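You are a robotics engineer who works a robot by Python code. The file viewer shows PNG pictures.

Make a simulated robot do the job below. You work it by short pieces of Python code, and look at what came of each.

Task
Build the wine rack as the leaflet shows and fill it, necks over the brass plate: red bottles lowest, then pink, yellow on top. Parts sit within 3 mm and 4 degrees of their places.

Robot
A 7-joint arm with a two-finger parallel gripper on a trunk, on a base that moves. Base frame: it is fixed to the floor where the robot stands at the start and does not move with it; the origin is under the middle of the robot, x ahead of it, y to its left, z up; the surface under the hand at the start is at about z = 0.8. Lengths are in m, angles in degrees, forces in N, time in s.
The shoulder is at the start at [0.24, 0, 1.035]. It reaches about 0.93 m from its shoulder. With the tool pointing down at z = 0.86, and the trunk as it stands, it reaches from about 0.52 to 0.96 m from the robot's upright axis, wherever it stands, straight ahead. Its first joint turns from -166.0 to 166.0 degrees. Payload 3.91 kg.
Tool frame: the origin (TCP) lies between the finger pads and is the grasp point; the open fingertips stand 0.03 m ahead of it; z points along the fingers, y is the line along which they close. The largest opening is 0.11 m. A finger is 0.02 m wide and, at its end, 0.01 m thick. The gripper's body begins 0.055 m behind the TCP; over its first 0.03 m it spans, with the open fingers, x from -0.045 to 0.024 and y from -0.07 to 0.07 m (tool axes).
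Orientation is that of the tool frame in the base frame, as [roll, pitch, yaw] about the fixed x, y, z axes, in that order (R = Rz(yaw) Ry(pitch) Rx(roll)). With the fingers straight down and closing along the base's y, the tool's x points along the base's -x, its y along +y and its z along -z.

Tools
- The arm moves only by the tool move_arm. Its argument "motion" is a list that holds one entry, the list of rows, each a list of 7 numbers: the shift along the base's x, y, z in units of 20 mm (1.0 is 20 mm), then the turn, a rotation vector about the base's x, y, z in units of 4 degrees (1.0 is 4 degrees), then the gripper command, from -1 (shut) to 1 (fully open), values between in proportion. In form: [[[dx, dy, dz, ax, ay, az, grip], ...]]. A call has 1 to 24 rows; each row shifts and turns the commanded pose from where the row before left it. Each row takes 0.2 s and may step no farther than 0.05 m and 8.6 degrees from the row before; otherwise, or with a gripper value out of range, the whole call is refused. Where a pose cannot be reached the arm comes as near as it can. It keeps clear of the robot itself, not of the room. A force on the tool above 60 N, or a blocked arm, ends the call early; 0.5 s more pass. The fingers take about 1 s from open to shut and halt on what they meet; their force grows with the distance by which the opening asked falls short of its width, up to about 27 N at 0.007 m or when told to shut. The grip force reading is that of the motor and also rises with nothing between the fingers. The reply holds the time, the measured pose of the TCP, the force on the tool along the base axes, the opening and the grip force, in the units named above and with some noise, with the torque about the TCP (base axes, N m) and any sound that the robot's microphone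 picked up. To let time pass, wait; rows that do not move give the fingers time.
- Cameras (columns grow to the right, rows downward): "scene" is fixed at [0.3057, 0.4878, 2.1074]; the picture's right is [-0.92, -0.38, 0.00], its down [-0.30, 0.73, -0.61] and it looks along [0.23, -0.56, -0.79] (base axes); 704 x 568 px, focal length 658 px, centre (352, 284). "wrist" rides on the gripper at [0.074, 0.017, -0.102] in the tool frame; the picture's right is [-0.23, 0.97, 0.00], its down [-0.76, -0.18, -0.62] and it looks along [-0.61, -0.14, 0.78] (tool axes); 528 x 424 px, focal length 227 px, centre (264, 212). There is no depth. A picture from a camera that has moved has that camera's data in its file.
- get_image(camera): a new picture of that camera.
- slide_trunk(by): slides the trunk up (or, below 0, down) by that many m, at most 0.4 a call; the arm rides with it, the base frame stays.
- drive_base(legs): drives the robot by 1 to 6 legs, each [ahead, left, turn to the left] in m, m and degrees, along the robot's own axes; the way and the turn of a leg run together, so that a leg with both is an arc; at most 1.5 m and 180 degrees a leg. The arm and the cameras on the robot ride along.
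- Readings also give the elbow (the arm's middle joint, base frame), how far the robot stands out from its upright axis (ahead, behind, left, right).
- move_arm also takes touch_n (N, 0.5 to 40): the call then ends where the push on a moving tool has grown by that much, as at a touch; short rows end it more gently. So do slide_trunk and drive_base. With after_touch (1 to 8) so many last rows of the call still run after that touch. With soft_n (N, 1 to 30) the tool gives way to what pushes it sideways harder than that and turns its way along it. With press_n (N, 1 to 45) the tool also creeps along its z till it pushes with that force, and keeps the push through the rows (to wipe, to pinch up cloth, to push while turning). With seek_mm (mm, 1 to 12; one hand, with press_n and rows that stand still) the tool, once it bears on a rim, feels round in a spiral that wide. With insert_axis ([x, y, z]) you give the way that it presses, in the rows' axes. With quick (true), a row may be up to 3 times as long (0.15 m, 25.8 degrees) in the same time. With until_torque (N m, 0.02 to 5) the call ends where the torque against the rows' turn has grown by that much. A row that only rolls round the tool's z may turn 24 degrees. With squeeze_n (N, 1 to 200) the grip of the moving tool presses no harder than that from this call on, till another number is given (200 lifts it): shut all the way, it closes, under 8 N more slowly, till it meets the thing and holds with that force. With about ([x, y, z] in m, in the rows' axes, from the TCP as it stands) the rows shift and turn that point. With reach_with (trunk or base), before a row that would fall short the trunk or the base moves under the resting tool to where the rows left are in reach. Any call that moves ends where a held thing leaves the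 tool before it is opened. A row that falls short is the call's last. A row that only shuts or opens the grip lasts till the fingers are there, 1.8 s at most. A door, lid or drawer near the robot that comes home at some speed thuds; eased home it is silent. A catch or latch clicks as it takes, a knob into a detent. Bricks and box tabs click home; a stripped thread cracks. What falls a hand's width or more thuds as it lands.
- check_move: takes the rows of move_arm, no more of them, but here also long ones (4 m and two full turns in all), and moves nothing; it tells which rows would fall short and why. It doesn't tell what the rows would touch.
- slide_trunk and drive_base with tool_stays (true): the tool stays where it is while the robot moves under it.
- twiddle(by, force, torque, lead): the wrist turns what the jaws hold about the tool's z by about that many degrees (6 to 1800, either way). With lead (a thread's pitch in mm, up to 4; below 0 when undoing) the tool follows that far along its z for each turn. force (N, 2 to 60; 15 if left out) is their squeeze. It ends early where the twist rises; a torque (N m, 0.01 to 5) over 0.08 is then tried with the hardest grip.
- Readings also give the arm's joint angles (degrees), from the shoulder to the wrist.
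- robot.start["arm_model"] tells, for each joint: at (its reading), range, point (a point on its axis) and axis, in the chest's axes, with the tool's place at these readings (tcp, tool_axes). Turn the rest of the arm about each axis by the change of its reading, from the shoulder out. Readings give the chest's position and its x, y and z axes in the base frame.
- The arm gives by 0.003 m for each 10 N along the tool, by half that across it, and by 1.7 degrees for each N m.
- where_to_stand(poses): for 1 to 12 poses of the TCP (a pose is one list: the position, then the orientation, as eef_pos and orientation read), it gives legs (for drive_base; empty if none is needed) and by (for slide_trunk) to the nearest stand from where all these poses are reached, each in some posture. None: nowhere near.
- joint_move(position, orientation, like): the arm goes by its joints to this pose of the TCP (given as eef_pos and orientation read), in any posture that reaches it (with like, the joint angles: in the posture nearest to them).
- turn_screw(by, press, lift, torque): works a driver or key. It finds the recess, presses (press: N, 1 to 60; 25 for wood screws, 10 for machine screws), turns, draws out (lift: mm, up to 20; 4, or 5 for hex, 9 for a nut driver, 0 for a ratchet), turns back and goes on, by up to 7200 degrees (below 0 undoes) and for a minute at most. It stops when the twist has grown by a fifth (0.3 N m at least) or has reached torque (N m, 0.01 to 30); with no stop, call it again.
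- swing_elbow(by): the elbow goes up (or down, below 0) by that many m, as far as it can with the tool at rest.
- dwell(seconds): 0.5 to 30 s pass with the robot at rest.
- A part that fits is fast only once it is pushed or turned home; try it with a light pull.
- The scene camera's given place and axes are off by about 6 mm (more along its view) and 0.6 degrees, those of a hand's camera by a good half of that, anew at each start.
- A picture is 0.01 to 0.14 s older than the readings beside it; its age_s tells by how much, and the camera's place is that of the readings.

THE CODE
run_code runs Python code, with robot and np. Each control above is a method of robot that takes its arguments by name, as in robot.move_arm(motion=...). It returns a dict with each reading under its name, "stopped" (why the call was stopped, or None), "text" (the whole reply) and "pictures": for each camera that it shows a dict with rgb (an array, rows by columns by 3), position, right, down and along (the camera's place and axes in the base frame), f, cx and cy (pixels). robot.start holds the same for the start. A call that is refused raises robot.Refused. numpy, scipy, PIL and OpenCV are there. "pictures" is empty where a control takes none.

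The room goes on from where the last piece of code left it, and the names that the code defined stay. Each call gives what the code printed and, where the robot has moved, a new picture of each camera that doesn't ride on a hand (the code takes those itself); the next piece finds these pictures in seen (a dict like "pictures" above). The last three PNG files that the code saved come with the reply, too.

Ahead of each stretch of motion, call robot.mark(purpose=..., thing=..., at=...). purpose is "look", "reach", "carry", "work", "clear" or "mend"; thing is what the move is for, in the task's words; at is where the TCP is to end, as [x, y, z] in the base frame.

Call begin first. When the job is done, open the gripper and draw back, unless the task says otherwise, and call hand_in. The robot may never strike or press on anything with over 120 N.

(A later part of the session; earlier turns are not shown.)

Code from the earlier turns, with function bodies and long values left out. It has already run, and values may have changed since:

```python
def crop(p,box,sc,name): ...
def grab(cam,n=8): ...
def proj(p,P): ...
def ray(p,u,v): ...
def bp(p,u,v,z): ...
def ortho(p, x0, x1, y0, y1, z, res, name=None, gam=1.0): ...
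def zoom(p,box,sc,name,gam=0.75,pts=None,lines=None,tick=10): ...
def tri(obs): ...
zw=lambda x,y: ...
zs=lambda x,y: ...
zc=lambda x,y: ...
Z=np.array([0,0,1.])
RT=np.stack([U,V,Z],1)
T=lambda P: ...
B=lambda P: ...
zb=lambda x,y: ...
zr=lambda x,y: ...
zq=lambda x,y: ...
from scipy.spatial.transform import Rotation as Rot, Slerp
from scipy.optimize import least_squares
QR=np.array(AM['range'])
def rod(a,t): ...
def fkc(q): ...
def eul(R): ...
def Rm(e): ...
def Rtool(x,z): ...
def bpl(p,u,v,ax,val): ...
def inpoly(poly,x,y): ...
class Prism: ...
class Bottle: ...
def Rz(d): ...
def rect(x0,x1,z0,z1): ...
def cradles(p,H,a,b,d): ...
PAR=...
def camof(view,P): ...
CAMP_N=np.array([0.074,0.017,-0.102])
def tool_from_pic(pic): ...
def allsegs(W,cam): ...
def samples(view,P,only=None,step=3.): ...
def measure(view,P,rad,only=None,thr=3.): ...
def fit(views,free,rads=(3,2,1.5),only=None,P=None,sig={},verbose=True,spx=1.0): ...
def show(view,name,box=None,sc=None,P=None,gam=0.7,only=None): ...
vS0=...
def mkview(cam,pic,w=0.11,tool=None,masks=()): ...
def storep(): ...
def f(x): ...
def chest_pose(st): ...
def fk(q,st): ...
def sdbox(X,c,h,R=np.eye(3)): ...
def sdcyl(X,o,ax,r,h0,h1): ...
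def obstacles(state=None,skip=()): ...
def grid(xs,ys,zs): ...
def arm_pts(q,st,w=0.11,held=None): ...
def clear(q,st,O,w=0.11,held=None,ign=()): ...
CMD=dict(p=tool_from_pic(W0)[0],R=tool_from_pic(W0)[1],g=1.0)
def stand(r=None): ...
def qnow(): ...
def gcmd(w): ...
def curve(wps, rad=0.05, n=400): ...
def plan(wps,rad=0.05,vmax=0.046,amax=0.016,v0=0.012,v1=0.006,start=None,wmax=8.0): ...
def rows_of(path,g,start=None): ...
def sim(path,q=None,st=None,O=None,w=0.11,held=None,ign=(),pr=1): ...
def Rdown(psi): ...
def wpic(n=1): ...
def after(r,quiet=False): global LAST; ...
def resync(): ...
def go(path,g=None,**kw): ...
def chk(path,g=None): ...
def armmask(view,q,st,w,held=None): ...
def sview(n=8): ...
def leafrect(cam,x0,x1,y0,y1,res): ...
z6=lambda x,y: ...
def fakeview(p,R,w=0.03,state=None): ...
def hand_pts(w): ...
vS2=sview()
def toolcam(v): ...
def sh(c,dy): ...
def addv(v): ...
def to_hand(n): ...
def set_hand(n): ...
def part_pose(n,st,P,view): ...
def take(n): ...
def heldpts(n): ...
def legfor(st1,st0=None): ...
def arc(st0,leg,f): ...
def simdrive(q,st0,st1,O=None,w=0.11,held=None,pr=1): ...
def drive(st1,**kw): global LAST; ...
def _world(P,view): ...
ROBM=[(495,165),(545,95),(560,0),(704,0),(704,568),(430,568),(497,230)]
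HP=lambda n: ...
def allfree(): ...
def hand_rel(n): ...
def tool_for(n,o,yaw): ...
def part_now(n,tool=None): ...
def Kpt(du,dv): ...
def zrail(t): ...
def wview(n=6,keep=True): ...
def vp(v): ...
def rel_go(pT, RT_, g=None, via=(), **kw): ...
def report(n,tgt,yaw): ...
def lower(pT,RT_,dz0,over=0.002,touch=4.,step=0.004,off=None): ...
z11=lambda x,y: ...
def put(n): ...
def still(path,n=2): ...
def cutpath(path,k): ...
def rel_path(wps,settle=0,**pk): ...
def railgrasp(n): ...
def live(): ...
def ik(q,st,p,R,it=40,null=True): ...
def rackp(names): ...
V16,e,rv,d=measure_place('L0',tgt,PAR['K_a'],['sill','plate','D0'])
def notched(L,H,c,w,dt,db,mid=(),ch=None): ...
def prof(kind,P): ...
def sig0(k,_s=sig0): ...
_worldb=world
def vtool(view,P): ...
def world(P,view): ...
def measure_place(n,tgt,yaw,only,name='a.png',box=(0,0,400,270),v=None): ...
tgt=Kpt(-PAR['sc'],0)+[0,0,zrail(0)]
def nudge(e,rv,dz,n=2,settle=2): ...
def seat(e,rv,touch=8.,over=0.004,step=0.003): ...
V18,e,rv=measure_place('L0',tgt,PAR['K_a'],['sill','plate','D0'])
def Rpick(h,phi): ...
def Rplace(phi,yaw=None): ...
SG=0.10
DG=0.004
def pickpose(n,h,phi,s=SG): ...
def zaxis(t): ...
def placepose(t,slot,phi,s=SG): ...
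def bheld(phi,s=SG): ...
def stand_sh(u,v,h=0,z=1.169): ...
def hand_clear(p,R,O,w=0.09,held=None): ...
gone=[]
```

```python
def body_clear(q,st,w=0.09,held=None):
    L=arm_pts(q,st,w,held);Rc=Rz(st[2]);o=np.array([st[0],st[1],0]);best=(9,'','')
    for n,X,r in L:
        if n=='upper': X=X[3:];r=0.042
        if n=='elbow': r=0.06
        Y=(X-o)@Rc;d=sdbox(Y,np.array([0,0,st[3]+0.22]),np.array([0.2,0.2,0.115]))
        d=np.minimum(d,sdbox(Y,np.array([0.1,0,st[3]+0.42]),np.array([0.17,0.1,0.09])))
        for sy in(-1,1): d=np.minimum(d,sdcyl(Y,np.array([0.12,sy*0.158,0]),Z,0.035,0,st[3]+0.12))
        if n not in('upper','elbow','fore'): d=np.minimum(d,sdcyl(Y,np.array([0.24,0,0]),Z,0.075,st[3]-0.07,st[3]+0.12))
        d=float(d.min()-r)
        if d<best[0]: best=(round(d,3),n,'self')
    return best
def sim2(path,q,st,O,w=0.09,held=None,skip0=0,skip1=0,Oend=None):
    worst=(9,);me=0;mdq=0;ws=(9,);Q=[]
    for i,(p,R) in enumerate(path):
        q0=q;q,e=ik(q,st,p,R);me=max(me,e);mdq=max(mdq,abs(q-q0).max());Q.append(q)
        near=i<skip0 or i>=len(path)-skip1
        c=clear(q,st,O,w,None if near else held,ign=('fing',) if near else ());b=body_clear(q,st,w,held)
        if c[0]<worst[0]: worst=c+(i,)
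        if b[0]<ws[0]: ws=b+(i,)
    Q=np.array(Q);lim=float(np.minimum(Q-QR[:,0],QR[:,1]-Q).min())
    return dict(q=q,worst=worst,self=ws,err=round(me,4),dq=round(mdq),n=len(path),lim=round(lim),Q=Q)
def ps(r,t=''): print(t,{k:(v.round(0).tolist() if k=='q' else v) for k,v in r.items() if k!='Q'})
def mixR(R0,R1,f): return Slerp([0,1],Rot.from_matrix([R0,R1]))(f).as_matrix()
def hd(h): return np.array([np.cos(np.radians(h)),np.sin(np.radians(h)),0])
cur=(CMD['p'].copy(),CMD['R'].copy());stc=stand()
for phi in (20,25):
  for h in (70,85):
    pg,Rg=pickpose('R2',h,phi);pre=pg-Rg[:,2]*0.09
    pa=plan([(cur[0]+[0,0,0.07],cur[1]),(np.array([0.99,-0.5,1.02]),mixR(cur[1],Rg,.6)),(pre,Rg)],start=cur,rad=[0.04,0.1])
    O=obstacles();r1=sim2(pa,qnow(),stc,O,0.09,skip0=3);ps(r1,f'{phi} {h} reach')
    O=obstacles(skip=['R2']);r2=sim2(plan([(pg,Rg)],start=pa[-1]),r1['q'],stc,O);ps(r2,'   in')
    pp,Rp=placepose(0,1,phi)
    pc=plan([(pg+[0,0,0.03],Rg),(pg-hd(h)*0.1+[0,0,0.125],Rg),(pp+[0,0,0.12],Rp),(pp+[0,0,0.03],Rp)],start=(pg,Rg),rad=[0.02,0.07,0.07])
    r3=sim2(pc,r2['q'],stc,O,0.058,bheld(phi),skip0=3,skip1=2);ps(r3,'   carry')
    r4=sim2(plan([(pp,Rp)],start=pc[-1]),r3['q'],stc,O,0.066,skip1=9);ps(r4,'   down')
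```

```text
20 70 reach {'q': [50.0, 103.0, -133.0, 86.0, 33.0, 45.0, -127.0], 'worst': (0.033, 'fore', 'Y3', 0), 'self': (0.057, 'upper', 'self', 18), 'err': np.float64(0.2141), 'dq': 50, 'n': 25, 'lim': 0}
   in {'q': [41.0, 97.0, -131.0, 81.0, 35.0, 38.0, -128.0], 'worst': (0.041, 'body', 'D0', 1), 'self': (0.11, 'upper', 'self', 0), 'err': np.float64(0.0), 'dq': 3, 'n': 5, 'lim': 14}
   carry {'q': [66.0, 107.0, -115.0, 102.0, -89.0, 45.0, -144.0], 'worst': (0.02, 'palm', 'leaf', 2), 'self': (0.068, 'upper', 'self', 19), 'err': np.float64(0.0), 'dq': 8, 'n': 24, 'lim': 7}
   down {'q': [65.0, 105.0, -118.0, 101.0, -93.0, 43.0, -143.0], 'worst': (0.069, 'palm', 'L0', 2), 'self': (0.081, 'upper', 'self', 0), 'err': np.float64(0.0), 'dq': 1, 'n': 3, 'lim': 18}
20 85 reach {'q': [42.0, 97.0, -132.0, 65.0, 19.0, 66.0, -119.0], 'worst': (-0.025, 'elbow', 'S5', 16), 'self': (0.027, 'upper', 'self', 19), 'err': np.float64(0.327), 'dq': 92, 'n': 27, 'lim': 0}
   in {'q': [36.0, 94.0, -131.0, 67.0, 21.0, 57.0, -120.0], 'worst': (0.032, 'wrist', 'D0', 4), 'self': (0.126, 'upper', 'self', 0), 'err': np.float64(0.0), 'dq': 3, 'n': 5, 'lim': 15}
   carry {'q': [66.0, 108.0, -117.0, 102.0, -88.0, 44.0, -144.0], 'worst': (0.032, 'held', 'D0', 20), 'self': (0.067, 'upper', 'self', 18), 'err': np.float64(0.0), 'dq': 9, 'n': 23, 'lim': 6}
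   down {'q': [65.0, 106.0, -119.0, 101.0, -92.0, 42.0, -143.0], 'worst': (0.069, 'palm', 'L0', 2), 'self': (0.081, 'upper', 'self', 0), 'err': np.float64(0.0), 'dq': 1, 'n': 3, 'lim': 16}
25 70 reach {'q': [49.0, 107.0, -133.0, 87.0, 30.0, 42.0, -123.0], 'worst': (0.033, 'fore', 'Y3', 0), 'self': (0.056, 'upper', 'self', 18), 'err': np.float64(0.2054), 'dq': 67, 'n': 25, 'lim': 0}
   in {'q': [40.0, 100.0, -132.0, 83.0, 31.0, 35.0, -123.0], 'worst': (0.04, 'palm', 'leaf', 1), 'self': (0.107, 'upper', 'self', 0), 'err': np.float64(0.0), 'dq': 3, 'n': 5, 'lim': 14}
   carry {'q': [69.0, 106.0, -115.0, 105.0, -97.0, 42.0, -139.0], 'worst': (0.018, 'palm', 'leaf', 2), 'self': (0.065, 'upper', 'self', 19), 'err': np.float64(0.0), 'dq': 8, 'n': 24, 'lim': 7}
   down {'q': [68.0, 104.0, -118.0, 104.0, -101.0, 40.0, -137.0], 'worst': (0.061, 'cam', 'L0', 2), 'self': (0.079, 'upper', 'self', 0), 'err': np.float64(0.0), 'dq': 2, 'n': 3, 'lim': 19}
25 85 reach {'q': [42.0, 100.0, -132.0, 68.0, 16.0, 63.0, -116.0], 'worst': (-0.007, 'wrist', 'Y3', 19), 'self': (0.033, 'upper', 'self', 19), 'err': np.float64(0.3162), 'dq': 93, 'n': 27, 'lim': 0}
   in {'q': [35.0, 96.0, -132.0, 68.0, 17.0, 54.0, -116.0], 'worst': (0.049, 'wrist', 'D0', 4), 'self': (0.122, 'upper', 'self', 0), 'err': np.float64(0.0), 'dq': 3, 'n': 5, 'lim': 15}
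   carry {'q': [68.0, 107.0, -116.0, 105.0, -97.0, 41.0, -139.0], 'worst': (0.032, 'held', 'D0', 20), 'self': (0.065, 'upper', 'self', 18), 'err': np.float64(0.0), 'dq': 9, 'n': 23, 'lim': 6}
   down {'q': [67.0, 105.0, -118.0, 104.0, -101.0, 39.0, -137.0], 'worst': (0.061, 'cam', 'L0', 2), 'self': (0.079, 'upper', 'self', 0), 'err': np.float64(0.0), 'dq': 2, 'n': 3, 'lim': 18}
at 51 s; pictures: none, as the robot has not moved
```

```python
def postures(p,R,st,br,sws=(0,15,30,45)):
    # right-arm postures by swivel angle; br=-1: J6<0, +1: J6>0
    Rc,oc=chest_pose(st);S=oc+Rc@[0.1,0,0];W=p-R[:,2]*0.205;d=W-S;L=np.linalg.norm(d);out=[]
    if L>0.72 or L<0.275: return out
    e=d/L;rt=np.cross(e,Z);rt/=np.linalg.norm(rt);up=np.cross(rt,e);hh=np.sqrt(0.3617**2-L*L/4)
    j4=2*np.degrees(np.arctan2(hh,L/2))+11.2
    for sw in sws:
        E=S+d/2+hh*(np.cos(np.radians(sw))*rt+np.sin(np.radians(sw))*up);a=Rc.T@(E-S)
        def f(x):
            _,_,pts,_=fk(np.r_[x,j4,0,0,0],st);return np.r_[pts[3]-E,pts[5]-W]
        x=least_squares(f,[-np.degrees(np.arctan2(a[1],a[0])),90+np.degrees(np.arcsin(a[2]/0.3617)),-100],max_nfev=20).x
        _,R0_,_,_=fk(np.r_[x,j4,0,0,0],st);M=R0_.T@R
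        # wrist: roll about z, pitch about y, roll about z
        a1,a2,a3=Rot.from_matrix(M).as_euler('ZYZ',degrees=True);best=None
        for s5 in(1,-1):
            for s6 in(1,-1):
                for fl in(0,180):
                    q=np.r_[x,j4,(s5*a1+fl+180)%360-180,s6*a2,(s5*a3+fl+180)%360-180]
                    if np.sign(q[5])==br and np.abs(fk(q,st)[1]-R).max()<0.02: best=q
        if best is not None: out.append((sw,best))
    return out
def scan(p,R,st,br,O,w=0.09,held=None,ign=('fing',),tag=''):
    for sw,q in postures(p,R,st,br):
        lim=np.minimum(q-QR[:,0],QR[:,1]-q)
        print(tag,'sw',sw,q.round(0),'lim',round(lim.min()),clear(q,st,O,w,held,ign),body_clear(q,st,w,held))
stA=stand();stB=stand_sh(0.35,-0.47,-25);stC=stand_sh(0.45,0.10,0)
O=obstacles(skip=['R2']);scan(*pickpose('R2',85,25),stA,1,O,tag='R2')
scan(*placepose(0,1,25),stA,1,O,tag='place B')
O=obstacles(skip=['R3']);scan(*pickpose('R3',-70,25),stC,-1,O,tag='R3')
for sl in(0,-1): scan(*placepose(0,sl,25),stB,-1,O,tag=f'place A {sl}')
O=obstacles(skip=['R1'])
for h,br in((-15,-1),(-5,-1),(15,1)): scan(*pickpose('R1',h,25),stB,br,O,tag=f'R1 {h}')
O=obstacles(skip=['R1','S0','S1','S2','S3','S4','S5'])
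for n in('S0','S5'): scan(np.array([0.652,PAR[n+'_v'],0.886]),Rdown(180),stB,-1,O,tag=n)
for sg in(-1,1): scan(Kpt(0,sg*0.135)+[0,0,0.935],Rdown(180),stB,-1,O,tag=f'side {sg}')
```

```text
R2 sw 0 [ 45.  77. -99.  68. -31.  57. -90.] lim 47 (0.047, 'wrist', 'D0') (0.146, 'upper', 'self')
R2 sw 15 [  42.   85. -111.   68.  -13.   54. -100.] lim 36 (0.047, 'wrist', 'D0') (0.139, 'upper', 'self')
R2 sw 30 [  39.   92. -124.   68.    6.   53. -110.] lim 23 (0.048, 'wrist', 'D0') (0.134, 'upper', 'self')
R2 sw 45 [  33.   99. -137.   68.   24.   56. -120.] lim 10 (0.05, 'wrist', 'D0') (0.132, 'upper', 'self')
place B sw 0 [  75.   83.  -99.  104. -113.   61. -146.] lim 26 (0.047, 'elbow', 'R1') (0.092, 'upper', 'self')
place B sw 15 [  72.   94. -109.  104. -107.   50. -141.] lim 30 (0.061, 'cam', 'L0') (0.091, 'upper', 'self')
place B sw 30 [  67.  105. -119.  104. -100.   39. -137.] lim 19 (0.061, 'cam', 'L0') (0.082, 'upper', 'self')
place B sw 45 [  60.  115. -130.  104.  -93.   27. -134.] lim 9 (0.061, 'cam', 'L0') (0.079, 'upper', 'self')
R3 sw 0 [  23.   77. -100.   75.   25. -114.  -61.] lim 1 (-0.013, 'fore', 'leaf') (0.161, 'upper', 'self')
R3 sw 15 [  20.   85. -112.   75.   40. -109.  -53.] lim 6 (-0.008, 'fore', 'leaf') (0.154, 'upper', 'self')
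R3 sw 30 [  16.   93. -124.   75.   53. -102.  -47.] lim 13 (0.001, 'fore', 'leaf') (0.148, 'upper', 'self')
R3 sw 45 [  10.  100. -137.   75.   66.  -94.  -42.] lim 10 (0.013, 'fore', 'leaf') (0.142, 'upper', 'self')
place A 0 sw 0 [ 30.  82. -97.  85.  69. -61.  35.] lim 42 (0.013, 'fore', 'Y3') (0.15, 'upper', 'self')
place A 0 sw 15 [  28.   92. -108.   85.   78.  -52.   39.] lim 32 (0.036, 'fore', 'Y3') (0.142, 'upper', 'self')
place A 0 sw 30 [  24.  102. -120.   85.   88.  -42.   40.] lim 22 (0.061, 'fore', 'Y3') (0.134, 'upper', 'self')
place A 0 sw 45 [  18.  110. -132.   85.  100.  -32.   39.] lim 14 (0.061, 'cam', 'L0') (0.127, 'upper', 'self')
place A -1 sw 0 [ 35.  82. -96.  79.  74. -59.  23.] lim 42 (0.003, 'fore', 'Y3') (0.147, 'upper', 'self')
place A -1 sw 15 [  33.   92. -108.   79.   84.  -50.   26.] lim 32 (0.02, 'fore', 'Y3') (0.139, 'upper', 'self')
place A -1 sw 30 [  29.  100. -120.   79.   96.  -40.   26.] lim 24 (0.037, 'fore', 'Y3') (0.132, 'upper', 'self')
place A -1 sw 45 [  23.  108. -133.   79.  111.  -31.   22.] lim 14 (0.052, 'fore', 'Y3') (0.127, 'upper', 'self')
R1 -15 sw 0 [ 109.   79. -125.  143.   -6.  -33. -110.] lim 4 (0.049, 'palm', 'S5') (0.003, 'upper', 'self')
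R1 -15 sw 15 [ 100.   90. -129.  143.  -21.  -36.  -85.] lim 4 (0.049, 'palm', 'S5') (0.027, 'upper', 'self')
R1 -15 sw 30 [  90.  101. -135.  143.  -32.  -43.  -65.] lim 4 (0.049, 'palm', 'S5') (0.053, 'upper', 'self')
R1 -15 sw 45 [  79.  110. -143.  143.  -38.  -51.  -49.] lim 4 (0.049, 'palm', 'S5') (0.058, 'upper', 'self')
R1 -5 sw 0 [ 111.   79. -122.  139.   15.  -19. -133.] lim 8 (0.063, 'palm', 'S5') (-0.006, 'upper', 'self')
R1 -5 sw 15 [ 103.   90. -127.  139.  -20.  -20.  -90.] lim 8 (0.063, 'palm', 'S5') (0.019, 'upper', 'self')
R1 -5 sw 30 [  94.  101. -133.  139.  -42.  -28.  -60.] lim 8 (0.063, 'palm', 'S5') (0.043, 'upper', 'self')
R1 -5 sw 45 [  83.  111. -141.  139.  -52.  -38.  -42.] lim 6 (0.063, 'palm', 'S5') (0.047, 'upper', 'self')
R1 15 sw 0 [ 110.   78. -116.  129.  -71.   19.  -50.] lim 18 (0.084, 'palm', 'table') (-0.001, 'upper', 'self')
R1 15 sw 15 [ 104.   90. -122.  129.  -29.    9.  -87.] lim 18 (0.084, 'palm', 'table') (0.019, 'upper', 'self')
R1 15 sw 30 [  96.  101. -129.  129.   55.   12. -165.] lim 7 (0.084, 'palm', 'table') (0.04, 'upper', 'self')
R1 15 sw 45 [  86.  111. -138.  129.   78.   25.  178.] lim -6 (0.084, 'palm', 'table') (0.04, 'upper', 'self')
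S0 sw 0 [  31.   85. -103.  139.   77.  -85.   83.] lim 8 (-0.015, 'palm', 'Y1') (0.147, 'upper', 'self')
S0 sw 15 [  27.   99. -109.  139.   82.  -71.   86.] lim 8 (-0.015, 'palm', 'Y1') (0.134, 'upper', 'self')
S0 sw 30 [  22.  112. -115.  139.   86.  -57.   88.] lim 8 (-0.015, 'palm', 'Y1') (0.121, 'upper', 'self')
S0 sw 45 [  14.  124. -124.  139.   91.  -43.   88.] lim 0 (-0.015, 'palm', 'Y1') (0.107, 'upper', 'self')
S5 sw 0 [  63.   85. -103.  137.   77.  -85.   50.] lim 10 (0.054, 'palm', 'Y3') (0.115, 'upper', 'self')
S5 sw 15 [  60.   98. -108.  137.   82.  -71.   52.] lim 10 (0.054, 'palm', 'Y3') (0.101, 'upper', 'self')
S5 sw 30 [  54.  111. -115.  137.   87.  -57.   54.] lim 10 (0.054, 'palm', 'Y3') (0.09, 'upper', 'self')
S5 sw 45 [  47.  124. -124.  137.   93.  -43.   54.] lim 0 (0.054, 'palm', 'Y3') (0.084, 'upper', 'self')
side -1 sw 0 [ 23.  88. -91.  51.  89. -88.   4.] lim 27 (0.063, 'fore', 'Y3') (0.148, 'upper', 'self')
side -1 sw 15 [  22.   94. -105.   51.  103.  -81.    3.] lim 30 (0.081, 'fore', 'Y3') (0.142, 'upper', 'self')
side -1 sw 30 [  20.  100. -118.   51.  117.  -75.    1.] lim 24 (0.098, 'fore', 'Y3') (0.137, 'upper', 'self')
side -1 sw 45 [  16.  106. -133.   51.  131.  -70.   -3.] lim 14 (0.101, 'cam', 'Y3') (0.133, 'upper', 'self')
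side 1 sw 0 [  9.  88. -92.  70.  88. -88.  36.] lim 27 (0.08, 'elbow', 'Y3') (0.152, 'upper', 'self')
side 1 sw 15 [   8.   96. -104.   70.  101.  -79.   36.] lim 28 (0.097, 'palm', 'leaf') (0.144, 'upper', 'self')
side 1 sw 30 [   5.  104. -117.   70.  114.  -71.   33.] lim 20 (0.097, 'palm', 'leaf') (0.135, 'upper', 'self')
side 1 sw 45 [  -0.  112. -131.   70.  128.  -64.   28.] lim 12 (0.097, 'palm', 'leaf') (0.127, 'upper', 'self')
at 51 s; pictures: none, as the robot has not moved
```

```python
def score(p,R,st,br,O,w=0.09,sws=(20,35)):
    best=(-1,)
    for sw,q in postures(p,R,st,br,sws):
        lim=np.minimum(q-QR[:,0],QR[:,1]-q).min();c=clear(q,st,O,w,None,('fing',));b=body_clear(q,st,w)
        s=min(c[0],b[0]+0.01,lim*0.005,abs(q[5])*0.003)
        if s>best[0]: best=(round(s,3),sw,q.round(0).tolist(),c,b[0])
    return best
O3=obstacles(skip=['R3']);res=[]
for u in(0.42,0.48):
  for v in(0.1,0.2,0.3):
    for h in(-60,-75,-90):
      for phi in(25,30):
        res.append((score(*pickpose('R3',h,phi),stand_sh(u,v,0),-1,O3),u,v,h,phi))
for r_ in sorted(res,key=lambda x:-x[0][0])[:8]: print(r_)
O1=obstacles(skip=['R1']);Ob=obstacles(skip=['R1','S5','S4','S3','S2']);res=[]
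for u,v in[(0.33,-0.47),(0.35,-0.43),(0.35,-0.47),(0.37,-0.40),(0.33,-0.52),(0.31,-0.56)]:
  for hh in(-20,-35):
    st=stand_sh(u,v,hh)
    a=max([score(*pickpose('R1',h,phi),st,-1,O1)+(h,phi) for h in(-15,-5) for phi in(20,30)],key=lambda x:x[0])
    b=[score(*placepose(0,sl,20),st,-1,O1)[0] for sl in(0,1)]+[score(np.array([0.652,PAR[n+'_v'],0.886]),Rdown(180),st,-1,Ob)[0] for n in('S5','S4')]+[score(Kpt(0,sg*0.135)+[0,0,z],Rdown(180),st,-1,Ob)[0] for sg in(-1,1) for z in(0.935,1.03)]
    print(u,v,hh,np.round(st,3),a,b)
```

```text
((0.053, 35, [22.0, 89.0, -128.0, 48.0, 58.0, -94.0, -57.0], (0.053, 'fore', 'leaf'), 0.15), 0.42, 0.3, -90, 25)
((0.048, 35, [23.0, 91.0, -127.0, 50.0, 62.0, -92.0, -57.0], (0.048, 'fore', 'leaf'), 0.147), 0.42, 0.3, -90, 30)
((0.042, 35, [30.0, 94.0, -128.0, 67.0, 50.0, -88.0, -55.0], (0.042, 'fore', 'leaf'), 0.139), 0.42, 0.3, -75, 25)
((0.038, 35, [31.0, 96.0, -127.0, 68.0, 54.0, -85.0, -57.0], (0.038, 'fore', 'leaf'), 0.136), 0.42, 0.3, -75, 30)
((0.033, 35, [13.0, 89.0, -128.0, 47.0, 62.0, -100.0, -53.0], (0.033, 'fore', 'leaf'), 0.154), 0.42, 0.2, -90, 25)
((0.03, 35, [37.0, 97.0, -128.0, 80.0, 40.0, -80.0, -56.0], (0.03, 'cam', 'leaf'), 0.129), 0.42, 0.3, -60, 25)
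((0.029, 35, [38.0, 98.0, -127.0, 80.0, 45.0, -76.0, -58.0], (0.029, 'fore', 'leaf'), 0.127), 0.42, 0.3, -60, 30)
((0.029, 35, [31.0, 95.0, -128.0, 71.0, 59.0, -100.0, -46.0], (0.029, 'fore', 'leaf'), 0.137), 0.48, 0.3, -90, 25)
0.33 -0.47 -20 [  0.104  -0.388 -20.      1.169] (np.float64(0.049), 35, [92.0, 102.0, -137.0, 136.0, -53.0, -36.0, -48.0], (0.061, 'palm', 'S5'), 0.047, -5, 20) [0.069, 0.069, 0.054, np.float64(0.058), 0.094, np.float64(0.111), 0.097, np.float64(0.094)]
0.33 -0.47 -35 [  0.133  -0.332 -35.      1.169] (np.float64(0.053), 20, [87.0, 92.0, -130.0, 136.0, -43.0, -26.0, -66.0], (0.061, 'palm', 'S5'), 0.064, -5, 20) [0.069, 0.069, 0.054, np.float64(0.058), 0.094, np.float64(0.111), 0.097, np.float64(0.094)]
0.35 -0.43 -20 [  0.124  -0.348 -20.      1.169] (0.046, 35, [95.0, 102.0, -137.0, 137.0, -47.0, -41.0, -51.0], (0.046, 'body', 'S5'), 0.039, -15, 20) [0.069, 0.069, 0.054, np.float64(0.051), 0.096, np.float64(0.11), 0.097, np.float64(0.089)]
0.35 -0.43 -35 [  0.153  -0.292 -35.      1.169] (np.float64(0.063), 35, [82.0, 107.0, -131.0, 134.0, -41.0, -21.0, -54.0], (0.064, 'palm', 'S5'), 0.058, -5, 30) [0.069, 0.069, 0.054, np.float64(0.051), 0.096, np.float64(0.11), 0.097, np.float64(0.089)]
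0.35 -0.47 -20 [  0.124  -0.388 -20.      1.169] (np.float64(0.046), 35, [96.0, 102.0, -138.0, 138.0, -57.0, -34.0, -47.0], (0.061, 'palm', 'S5'), 0.036, -5, 20) [0.069, 0.069, np.float64(0.05), np.float64(0.041), 0.101, np.float64(0.103), 0.097, np.float64(0.089)]
0.35 -0.47 -35 [  0.153  -0.332 -35.      1.169] (np.float64(0.046), 20, [91.0, 92.0, -131.0, 138.0, -47.0, -23.0, -65.0], (0.061, 'palm', 'S5'), 0.052, -5, 20) [0.069, 0.069, np.float64(0.05), np.float64(0.041), 0.101, np.float64(0.103), 0.097, np.float64(0.089)]
0.37 -0.4 -20 [  0.144  -0.318 -20.      1.169] (0.034, 35, [101.0, 103.0, -136.0, 134.0, -53.0, -35.0, -45.0], (0.046, 'body', 'S5'), 0.024, -15, 20) [0.069, 0.069, 0.054, np.float64(0.046), 0.099, np.float64(0.108), 0.097, np.float64(0.085)]
0.37 -0.4 -35 [  0.173  -0.262 -35.      1.169] (0.061, 35, [88.0, 103.0, -134.0, 129.0, -77.0, -25.0, -26.0], (0.061, 'palm', 'S5'), 0.055, -5, 20) [0.069, 0.069, 0.054, np.float64(0.046), 0.099, np.float64(0.108), 0.097, np.float64(0.085)]
0.33 -0.52 -20 [  0.104  -0.438 -20.      1.169] (np.float64(0.023), 35, [87.0, 102.0, -141.0, 142.0, -47.0, -45.0, -55.0], (0.061, 'palm', 'S5'), 0.059, -5, 20) [0.069, 0.069, 0.054, np.float64(0.052), 0.101, np.float64(0.104), 0.097, np.float64(0.095)]
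0.33 -0.52 -35 [  0.133  -0.382 -35.      1.169] (np.float64(0.023), 35, [72.0, 102.0, -141.0, 142.0, -47.0, -45.0, -55.0], (0.061, 'palm', 'S5'), 0.081, -5, 20) [0.069, 0.069, 0.054, np.float64(0.052), 0.101, np.float64(0.104), 0.097, np.float64(0.095)]
0.31 -0.56 -20 [  0.084  -0.478 -20.      1.169] (np.float64(0.012), 35, [77.0, 101.0, -142.0, 145.0, -41.0, -56.0, -58.0], (0.061, 'palm', 'S5'), 0.076, -5, 20) [0.067, 0.069, 0.054, 0.066, 0.099, np.float64(0.107), 0.097, 0.099]
0.31 -0.56 -35 [  0.113  -0.422 -35.      1.169] (np.float64(0.012), 35, [62.0, 101.0, -142.0, 145.0, -41.0, -56.0, -58.0], (0.061, 'palm', 'S5'), 0.096, -5, 20) [0.067, 0.069, 0.054, 0.066, 0.099, np.float64(0.107), 0.097, 0.099]
at 51 s; pictures: none, as the robot has not moved
```

```python
def simj(q0,q1,st,O,w=0.1,held=None,n=30,pr=False):
    worst=(9,);ws=(9,);P=[]
    for f in np.linspace(0,1,n):
        q=q0+(q1-q0)*f;c=clear(q,st,O,w,held);b=body_clear(q,st,w,held);P.append(fk(q,st)[0])
        if c[0]<worst[0]: worst=c+(round(f,2),)
        if b[0]<ws[0]: ws=b+(round(f,2),)
    P=np.array(P)
    if pr: print(P[::3].round(3))
    return dict(q=q1,worst=worst,self=ws,len=round(np.linalg.norm(np.diff(P,axis=0),axis=1).sum(),3),straight=round(np.linalg.norm(P[-1]-P[0]),3),zmin=round(P[:,2].min(),3))
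cur=(CMD['p'].copy(),CMD['R'].copy())
O=obstacles()
for up in ([0,0,0.10],[0.02,0.03,0.12]):
    pl=plan([(cur[0]+[0,0,0.05],cur[1]),(cur[0]+up,cur[1])],start=cur,v1=0.015);r0=sim2(pl,qnow(),stA,O,0.026,skip0=3);ps(r0,'lift')
    for h,phi in((85,25),(90,25),(85,20)):
        pg,Rg=pickpose('R2',h,phi);pre=pg-Rg[:,2]*0.09
        q1=postures(pre,Rg,stA,1,(30,))[0][1];ps(simj(r0['q'],q1,stA,O,pr=(h,phi)==(85,25)),f'{h} {phi}')
pg,Rg=pickpose('R2',85,25);show(fakeview(pg-Rg[:,2]*0.09,Rg,0.1),'a.png',sc=1.5)
```

```text
lift {'q': [82.0, 90.0, -90.0, 95.0, 90.0, -90.0, -77.0], 'worst': (0.032, 'fore', 'Y3', 0), 'self': (0.077, 'upper', 'self', 1), 'err': np.float64(0.0), 'dq': 2, 'n': 5, 'lim': 25}
[[ 0.898 -0.632  0.97 ]
 [ 0.97  -0.642  0.957]
 [ 1.038 -0.643  0.959]
 [ 1.098 -0.629  0.972]
 [ 1.146 -0.597  0.989]
 [ 1.178 -0.549  1.004]
 [ 1.189 -0.489  1.01 ]
 [ 1.179 -0.427  1.004]
 [ 1.148 -0.373  0.987]
 [ 1.102 -0.335  0.961]]
85 25 {'q': [46.0, 95.0, -122.0, 68.0, 3.0, 62.0, -109.0], 'worst': (0.027, 'fing', 'R2', np.float64(0.93)), 'self': (0.077, 'upper', 'self', np.float64(0.0)), 'len': np.float64(0.623), 'straight': np.float64(0.353), 'zmin': np.float64(0.942)}
90 25 {'q': [42.0, 93.0, -122.0, 60.0, 2.0, 70.0, -109.0], 'worst': (0.027, 'fing', 'R2', np.float64(0.93)), 'self': (0.077, 'upper', 'self', np.float64(0.0)), 'len': np.float64(0.65), 'straight': np.float64(0.356), 'zmin': np.float64(0.942)}
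85 20 {'q': [46.0, 93.0, -123.0, 65.0, 8.0, 65.0, -113.0], 'worst': (0.031, 'fing', 'R2', np.float64(0.93)), 'self': (0.077, 'upper', 'self', np.float64(0.0)), 'len': np.float64(0.617), 'straight': np.float64(0.351), 'zmin': np.float64(0.935)}
lift {'q': [78.0, 92.0, -88.0, 95.0, 92.0, -92.0, -73.0], 'worst': (0.032, 'fore', 'Y3', 0), 'self': (0.078, 'upper', 'self', 0), 'err': np.float64(0.0), 'dq': 3, 'n': 6, 'lim': 23}
[[ 0.918 -0.602  0.99 ]
 [ 0.989 -0.611  0.976]
 [ 1.056 -0.612  0.976]
 [ 1.114 -0.601  0.987]
 [ 1.159 -0.572  1.002]
 [ 1.187 -0.528  1.015]
 [ 1.196 -0.473  1.02 ]
 [ 1.183 -0.415  1.012]
 [ 1.151 -0.365  0.992]
 [ 1.103 -0.332  0.963]]
85 25 {'q': [46.0, 95.0, -122.0, 68.0, 3.0, 62.0, -109.0], 'worst': (0.024, 'fing', 'R2', np.float64(0.93)), 'self': (0.085, 'upper', 'self', np.float64(0.0)), 'len': np.float64(0.599), 'straight': np.float64(0.319), 'zmin': np.float64(0.942)}
90 25 {'q': [42.0, 93.0, -122.0, 60.0, 2.0, 70.0, -109.0], 'worst': (0.024, 'fing', 'R2', np.float64(0.93)), 'self': (0.085, 'upper', 'self', np.float64(0.0)), 'len': np.float64(0.626), 'straight': np.float64(0.323), 'zmin': np.float64(0.942)}
85 20 {'q': [46.0, 93.0, -123.0, 65.0, 8.0, 65.0, -113.0], 'worst': (0.028, 'fing', 'R2', np.float64(0.93)), 'self': (0.085, 'upper', 'self', np.float64(0.0)), 'len': np.float64(0.593), 'straight': np.float64(0.318), 'zmin': np.float64(0.935)}
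at 51 s; pictures: a.png
```

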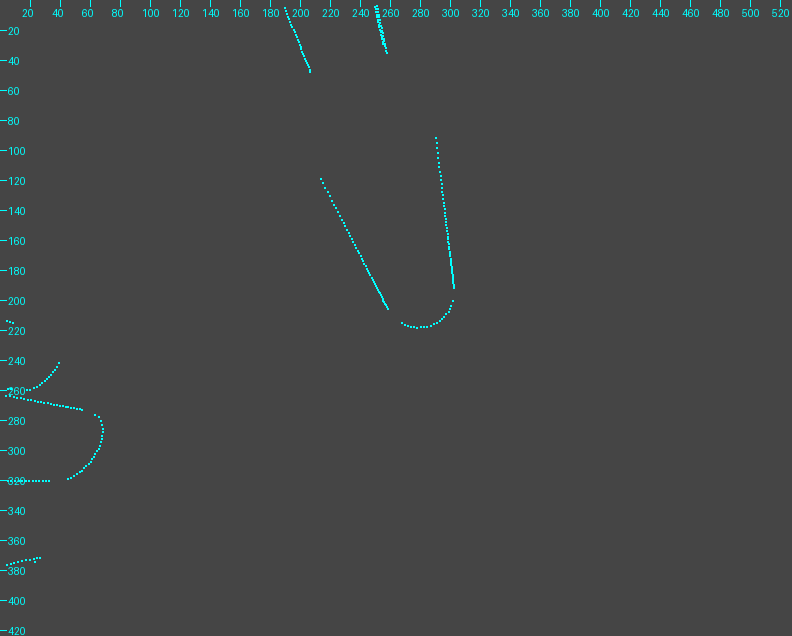

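```python
def swivel(q,st):
    _,_,pts,_=fk(q,st);S,E,W=pts[1],pts[3],pts[5];e=(W-S)/np.linalg.norm(W-S);rt=np.cross(e,Z);rt/=np.linalg.norm(rt);up=np.cross(rt,e);d=E-S
    return np.degrees(np.arctan2(d@up,d@rt))
def wristpath(q0,q1,st,pts,rad=0.06,f0=0.0,f1=1.0,n=14):
    # TCP along the rounded polyline pts; wrist joints and swivel blend from q0 to q1 between fractions f0 and f1
    C,_,_=curve([(p,np.eye(3)) for p in pts],rad,n=200);P=np.array([c[0] for c in C]);s=np.r_[0,np.cumsum(np.linalg.norm(np.diff(P,axis=0),axis=1))];s/=s[-1]
    s0,s1=swivel(q0,st),swivel(q1,st);x=q0[:4].copy();out=[]
    for f in np.linspace(0,1,n+1)[1:]:
        p=np.array([np.interp(f,s,P[:,k]) for k in range(3)]);g=np.clip((f-f0)/(f1-f0),0,1);wj=q0[4:]+(q1[4:]-q0[4:])*g;sw=s0+(s1-s0)*g
        x=least_squares(lambda x:np.r_[fk(np.r_[x,wj],st)[0]-p,(swivel(np.r_[x,wj],st)-sw)*0.003],x,max_nfev=30).x
        out.append((p,fk(np.r_[x,wj],st)[1]))
    out[-1]=(np.array(pts[-1],float),fk(q1,st)[1]);return out
h,phi=85,22
pg,Rg=pickpose('R2',h,phi);pre=pg-Rg[:,2]*0.085
pl=plan([(cur[0]+[0,0,0.05],cur[1])],start=cur,v1=0.02);r0=sim2(pl,qnow(),stA,O,0.026,skip0=3)
q1=postures(pre,Rg,stA,1,(30,))[0][1]
for via in ([0.97,-0.57,1.0],[1.02,-0.55,0.99],[1.05,-0.52,0.99]):
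    wps=wristpath(r0['q'],q1,stA,[cur[0]+[0,0,0.05],cur[0]+[0.01,0.005,0.10],np.array(via),pre],rad=[0.04,0.1])
    pa=plan([(cur[0]+[0,0,0.05],cur[1])]+wps,start=cur,rad=0.02,wmax=8.4);r1=sim2(pa,qnow(),stA,O,0.09,skip0=4);ps(r1,str(via))
    print(swivel(r1['q'],stA));chk(pa[:24])
print(r1['Q'].round(0))
```

```text
[0.97, -0.57, 1.0] {'q': [41.0, 98.0, -133.0, 66.0, 19.0, 64.0, -118.0], 'worst': (0.032, 'fore', 'R1', 16), 'self': (0.051, 'upper', 'self', 7), 'err': np.float64(0.1261), 'dq': 51, 'n': 26, 'lim': 0}
41.62231391252092
check: every row is in reach
[1.02, -0.55, 0.99] {'q': [41.0, 98.0, -133.0, 66.0, 19.0, 64.0, -118.0], 'worst': (0.025, 'fore', 'Y3', 16), 'self': (0.056, 'upper', 'self', 6), 'err': np.float64(0.1416), 'dq': 47, 'n': 26, 'lim': 0}
41.61460055141552
check: every row is in reach
[1.05, -0.52, 0.99] {'q': [41.0, 98.0, -133.0, 66.0, 19.0, 64.0, -118.0], 'worst': (0.024, 'fore', 'Y3', 16), 'self': (0.057, 'upper', 'self', 6), 'err': np.float64(0.1619), 'dq': 47, 'n': 26, 'lim': 0}
41.63392607190472
check: every row is in reach
[[  82.   84.  -96.   94.   84.  -84.  -77.]
 [  82.   86.  -94.   95.   85.  -86.  -77.]
 [  85.   87.  -92.  100.   82.  -82.  -79.]
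 [  87.   88.  -91.  105.   78.  -78.  -80.]
 [  89.   87.  -91.  109.   74.  -74.  -82.]
 [  90.   86.  -90.  111.   70.  -69.  -85.]
 [  91.   85.  -90.  113.   66.  -64.  -88.]
 [  91.   83.  -91.  114.   62.  -58.  -92.]
 [  90.   81.  -91.  114.   59.  -52.  -97.]
 [  90.   80.  -92.  113.   57.  -46. -102.]
 [  89.   78.  -93.  112.   57.  -39. -109.]
 [  88.   78.  -94.  111.   59.  -32. -117.]
 [  86.   80.  -97.  108.   64.  -24. -126.]
 [  84.   84. -102.  106.   76.  -14. -139.]
 [  83.   77.  -97.  103.   95.  -17. -170.]
 [  86.   59.  -85.  104.   79.  -34. -172.]
 [  86.   90. -108.  103.   97.   -2. -172.]
 [  60.  107. -134.   94.   61.   36. -125.]
 [  57.  106. -135.   90.   53.   41. -124.]
 [  54.  105. -135.   86.   46.   46. -122.]
 [  51.  103. -135.   81.   39.   50. -121.]
 [  48.  102. -135.   76.   32.   55. -120.]
 [  45.  101. -134.   72.   27.   59. -119.]
 [  43.  100. -134.   69.   23.   62. -119.]
 [  42.   99. -133.   67.   20.   63. -118.]
 [  41.   98. -133.   66.   19.   64. -118.]]
at 51 s; pictures: scene
```

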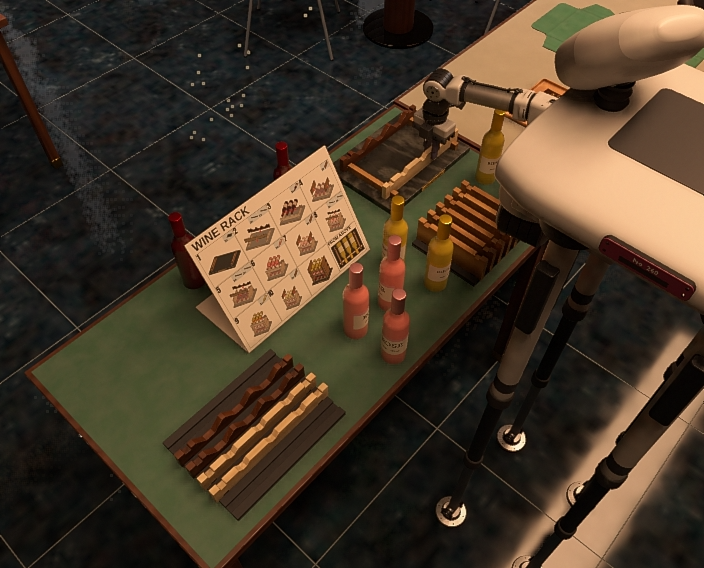

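```python
def jdev(q0,q1,st):
    P=np.array([fk(q0+(q1-q0)*f,st)[0] for f in np.linspace(0,1,21)]);d=P[-1]-P[0];f=np.clip((P-P[0])@d/(d@d),0,1)
    return round(np.linalg.norm(P-P[0]-f[:,None]*d,axis=1).max(),3)
pre=pg-Rg[:,2]*0.10
q1=postures(pre,Rg,stA,1,(30,))[0][1]
for end in ([0.99,-0.58,1.0],[1.03,-0.56,1.0],[1.04,-0.53,1.01]):
  for g in(0.25,0.33):
    wj=r0['q'][4:]+(q1[4:]-r0['q'][4:])*g
    x=least_squares(lambda x:np.r_[fk(np.r_[x,wj],stA)[0]-end,(swivel(np.r_[x,wj],stA)-10)*0.003],r0['q'][:4]).x;Re=fk(np.r_[x,wj],stA)[1]
    pa=plan([(cur[0]+[0,0,0.07],cur[1]),(np.array(end),Re)],start=cur,rad=0.04,v1=0.02);r1=sim2(pa,qnow(),stA,O,0.09,skip0=4);ps(r1,f'{end} {g}')
    ps(simj(r1['q'],q1,stA,O),f'    dev {jdev(r1["q"],q1,stA)}')
```

```text
[0.99, -0.58, 1.0] 0.25 {'q': [86.0, 86.0, -89.0, 111.0, 62.0, -59.0, -92.0], 'worst': (0.032, 'fore', 'Y3', 0), 'self': (0.07, 'upper', 'self', 8), 'err': np.float64(0.0), 'dq': 4, 'n': 11, 'lim': 29}
    dev 0.125 {'q': [46.0, 94.0, -122.0, 66.0, 6.0, 65.0, -111.0], 'worst': (0.034, 'fing', 'R2', np.float64(0.86)), 'self': (0.07, 'upper', 'self', np.float64(0.0)), 'len': np.float64(0.397), 'straight': np.float64(0.263), 'zmin': np.float64(0.941)}
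[0.99, -0.58, 1.0] 0.33 {'q': [90.0, 81.0, -89.0, 113.0, 58.0, -50.0, -100.0], 'worst': (0.032, 'fore', 'Y3', 0), 'self': (0.058, 'upper', 'self', 11), 'err': np.float64(0.0), 'dq': 5, 'n': 12, 'lim': 29}
    dev 0.106 {'q': [46.0, 94.0, -122.0, 66.0, 6.0, 65.0, -111.0], 'worst': (0.038, 'fing', 'R2', np.float64(0.86)), 'self': (0.058, 'upper', 'self', np.float64(0.0)), 'len': np.float64(0.366), 'straight': np.float64(0.263), 'zmin': np.float64(0.941)}
[1.03, -0.56, 1.0] 0.25 {'q': [79.0, 86.0, -89.0, 105.0, 61.0, -59.0, -92.0], 'worst': (0.032, 'fore', 'Y3', 0), 'self': (0.077, 'upper', 'self', 1), 'err': np.float64(0.0), 'dq': 4, 'n': 11, 'lim': 29}
    dev 0.124 {'q': [46.0, 94.0, -122.0, 66.0, 6.0, 65.0, -111.0], 'worst': (0.029, 'fing', 'R2', np.float64(0.86)), 'self': (0.084, 'upper', 'self', np.float64(0.0)), 'len': np.float64(0.375), 'straight': np.float64(0.236), 'zmin': np.float64(0.941)}
[1.03, -0.56, 1.0] 0.33 {'q': [83.0, 81.0, -89.0, 108.0, 57.0, -49.0, -99.0], 'worst': (0.032, 'fore', 'Y3', 0), 'self': (0.073, 'upper', 'self', 7), 'err': np.float64(0.0), 'dq': 5, 'n': 12, 'lim': 29}
    dev 0.104 {'q': [46.0, 94.0, -122.0, 66.0, 6.0, 65.0, -111.0], 'worst': (0.033, 'fing', 'R2', np.float64(0.83)), 'self': (0.074, 'upper', 'self', np.float64(0.0)), 'len': np.float64(0.343), 'straight': np.float64(0.236), 'zmin': np.float64(0.941)}
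[1.04, -0.53, 1.01] 0.25 {'q': [76.0, 86.0, -88.0, 106.0, 61.0, -59.0, -92.0], 'worst': (0.032, 'fore', 'Y3', 0), 'self': (0.077, 'upper', 'self', 1), 'err': np.float64(0.0), 'dq': 4, 'n': 11, 'lim': 29}
    dev 0.122 {'q': [46.0, 94.0, -122.0, 66.0, 6.0, 65.0, -111.0], 'worst': (0.025, 'fing', 'R2', np.float64(0.86)), 'self': (0.089, 'upper', 'self', np.float64(0.0)), 'len': np.float64(0.353), 'straight': np.float64(0.209), 'zmin': np.float64(0.941)}
[1.04, -0.53, 1.01] 0.33 {'q': [81.0, 82.0, -89.0, 109.0, 57.0, -49.0, -99.0], 'worst': (0.032, 'fore', 'Y3', 0), 'self': (0.076, 'upper', 'self', 3), 'err': np.float64(0.0), 'dq': 5, 'n': 13, 'lim': 29}
    dev 0.103 {'q': [46.0, 94.0, -122.0, 66.0, 6.0, 65.0, -111.0], 'worst': (0.028, 'fing', 'R2', np.float64(0.83)), 'self': (0.08, 'upper', 'self', np.float64(0.0)), 'len': np.float64(0.321), 'straight': np.float64(0.209), 'zmin': np.float64(0.941)}
at 51 s; pictures: none, as the robot has not moved
```

```python
end=[0.99,-0.58,1.0];wj=r0['q'][4:]+(q1[4:]-r0['q'][4:])*0.33
x=least_squares(lambda x:np.r_[fk(np.r_[x,wj],stA)[0]-end,(swivel(np.r_[x,wj],stA)-10)*0.003],r0['q'][:4]).x;Re=fk(np.r_[x,wj],stA)[1]
pa=plan([(cur[0]+[0,0,0.07],cur[1]),(np.array(end),Re)],start=cur,rad=0.04,v1=0.02)
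path=[cur]+pa;g=[gcmd(0.028)]*4+[gcmd(0.09)]*(len(path)-4)
assert 'every row' in chk(path,g)
robot.mark(purpose='clear',thing='light rail',at=B(end).tolist())
r=go(path,g)
rj=simj(qnow(),q1,stand(),O);ps(rj);assert rj['worst'][0]>0.03
def jmove(p,R,like):
    r=robot.joint_move(position=B(p).tolist(),orientation=eul(RT@R),like=[float(a) for a in like]);CMD['p'],CMD['R']=np.array(p,float),R;after(r);return r
robot.mark(purpose='reach',thing='red bottle',at=B(pg).tolist())
r=jmove(pre,Rg,q1);print('pred',q1.round(0))
V19=wview(6);show(V19,'a.png',sc=2.4)
vS19=sview();vS19['masks'].append(ROBM)
```

```text
check: every row is in reach
t 54.9 stop None p [ 0.9922 -0.5809  1.0019] err mm [ 2.2 -0.9  1.9] deg [-0.37  0.37 -0.27] F [0.2 0.2 0.4] M [ 0.01  0.   -0.03] w 0.0899 gf 0.0 
   q [89.5, 81.1, -89.1, 112.7, 58.1, -50.5, -99.5] elbow [ 0.49  -0.68   1.114] stand [ 0.2171 -0.3204 -0.5296  1.1692] {"joints allow a turn about the tool's z of": [320.0, -100.0]}
 {'q': [46.0, 94.0, -122.0, 66.0, 6.0, 65.0, -111.0], 'worst': (0.038, 'fing', 'R2', np.float64(0.86)), 'self': (0.06, 'upper', 'self', np.float64(0.0)), 'len': np.float64(0.368), 'straight': np.float64(0.263), 'zmin': np.float64(0.941)}
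t 58.6 stop None p [ 1.065  -0.3327  0.9462] err mm [-0.1  1.7  4.7] deg [ 0.01  0.3  -0.29] F [0.1 0.  0.1] M [ 0.03  0.02 -0.01] w 0.0899 gf 0.0 
   q [47.7, 92.5, -118.9, 66.4, 1.5, 64.1, -108.0] elbow [ 0.723 -0.573  1.169] stand [ 0.217  -0.3204 -0.5296  1.1692] {}
pred [  46.   94. -122.   66.    6.   65. -111.]
at 59 s; pictures: scene, a.png
```

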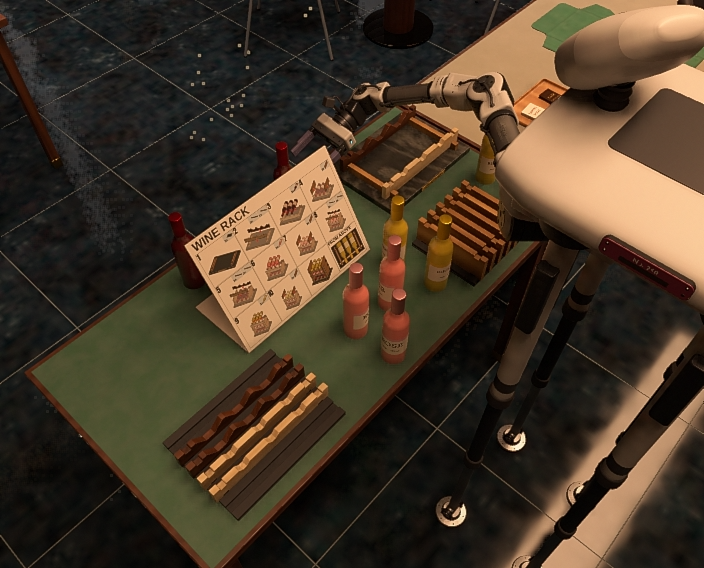

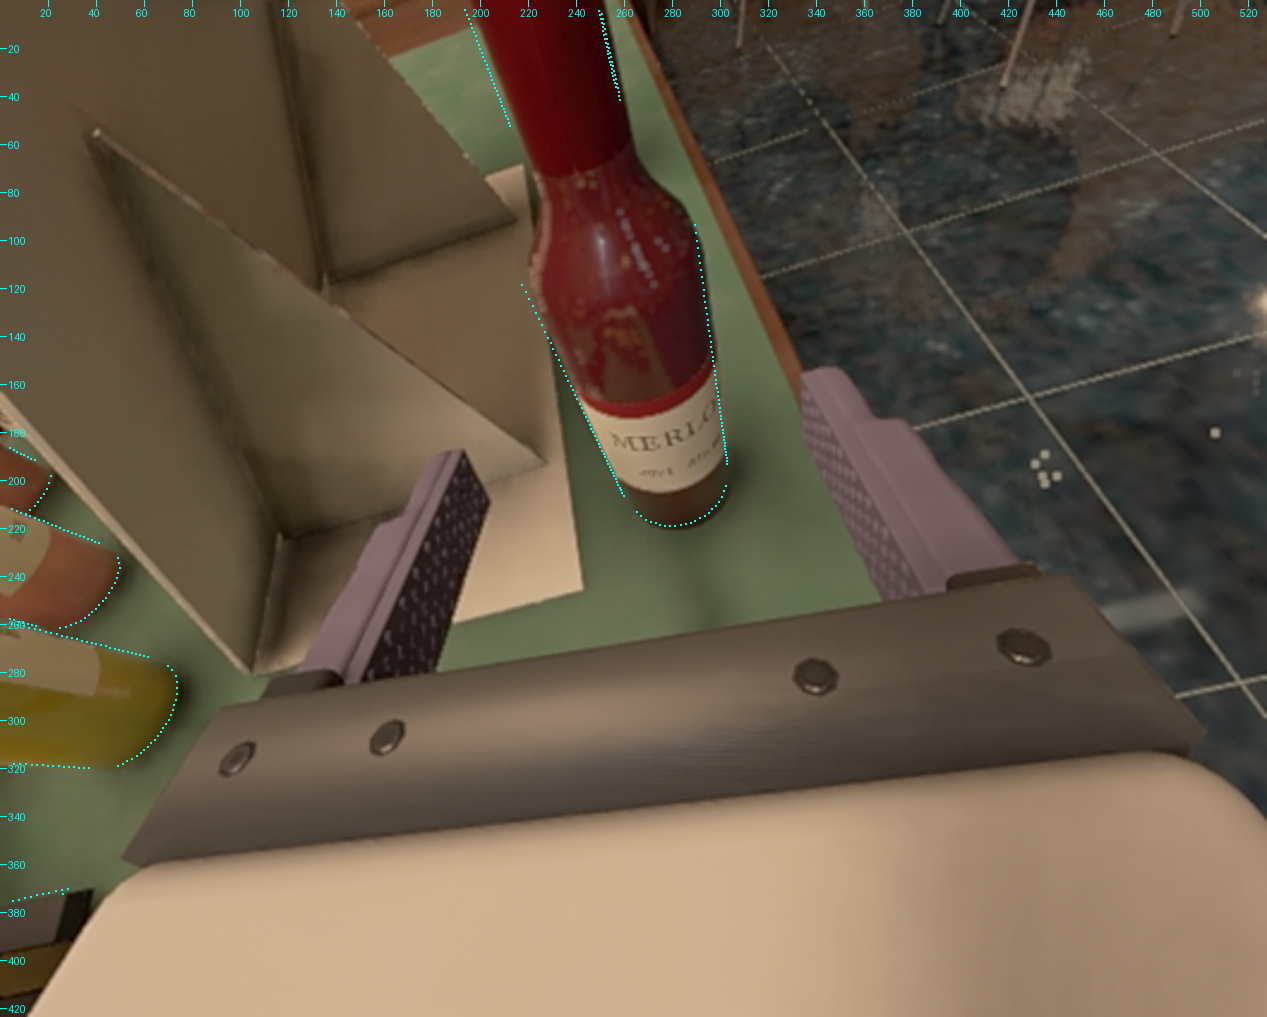

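```python
V19['rs']=2
fit([V19,vS2,vS0],['R2_u','R2_v']+vp(V19),rads=(3,2,1),only=['R2','Y2','P3','P2'])
c=camof(V19,PAR);zt=PAR['zt']
print('rib foot',bp(c,227.5,193,zt+.003),bp(c,215,90,zt+.003),'foot corner',bp(c,243,245,zt+.003),'rib top',bpl(c,39.5,55,1,bp(c,227.5,193,zt+.003)[1]))
# bottle profile from the silhouette
o=np.array([PAR['R2_u'],PAR['R2_v'],zt])
for uv in [(293,110),(289,92),(280,80),(270,72),(264,62),(262,50),(221,110),(224,90),(222,72)]:
    d=ray(c,*uv);dh=d[:2];t=((o-c['position'])[:2]@dh)/(dh@dh);X=c['position']+t*d;print(uv,'r',round(np.linalg.norm((X-o)[:2]),4),'h',round(X[2]-zt,4))
show(V19,'a.png',(150,0,350,240))
```

```text
n [203, 35, 103] med|e| [0.42, 0.19, 0.21]
R2_u=1.0754±0.0005, R2_v=-0.2404±0.0007
rib foot [ 1.0034 -0.2026  0.8055] [1.0047 0.0548 0.8055] foot corner [ 1.0145 -0.2861  0.8055] rib top [ 0.9448 -0.2026  1.0075]
(293, 110) r 0.0279 h 0.1336
(289, 92) r 0.0267 h 0.149
(280, 80) r 0.0217 h 0.1588
(270, 72) r 0.0161 h 0.1655
(264, 62) r 0.0135 h 0.1726
(262, 50) r 0.0139 h 0.1797
(221, 110) r 0.0251 h 0.1525
(224, 90) r 0.0176 h 0.1645
(222, 72) r 0.0145 h 0.1756
at 59 s; pictures: a.png
```

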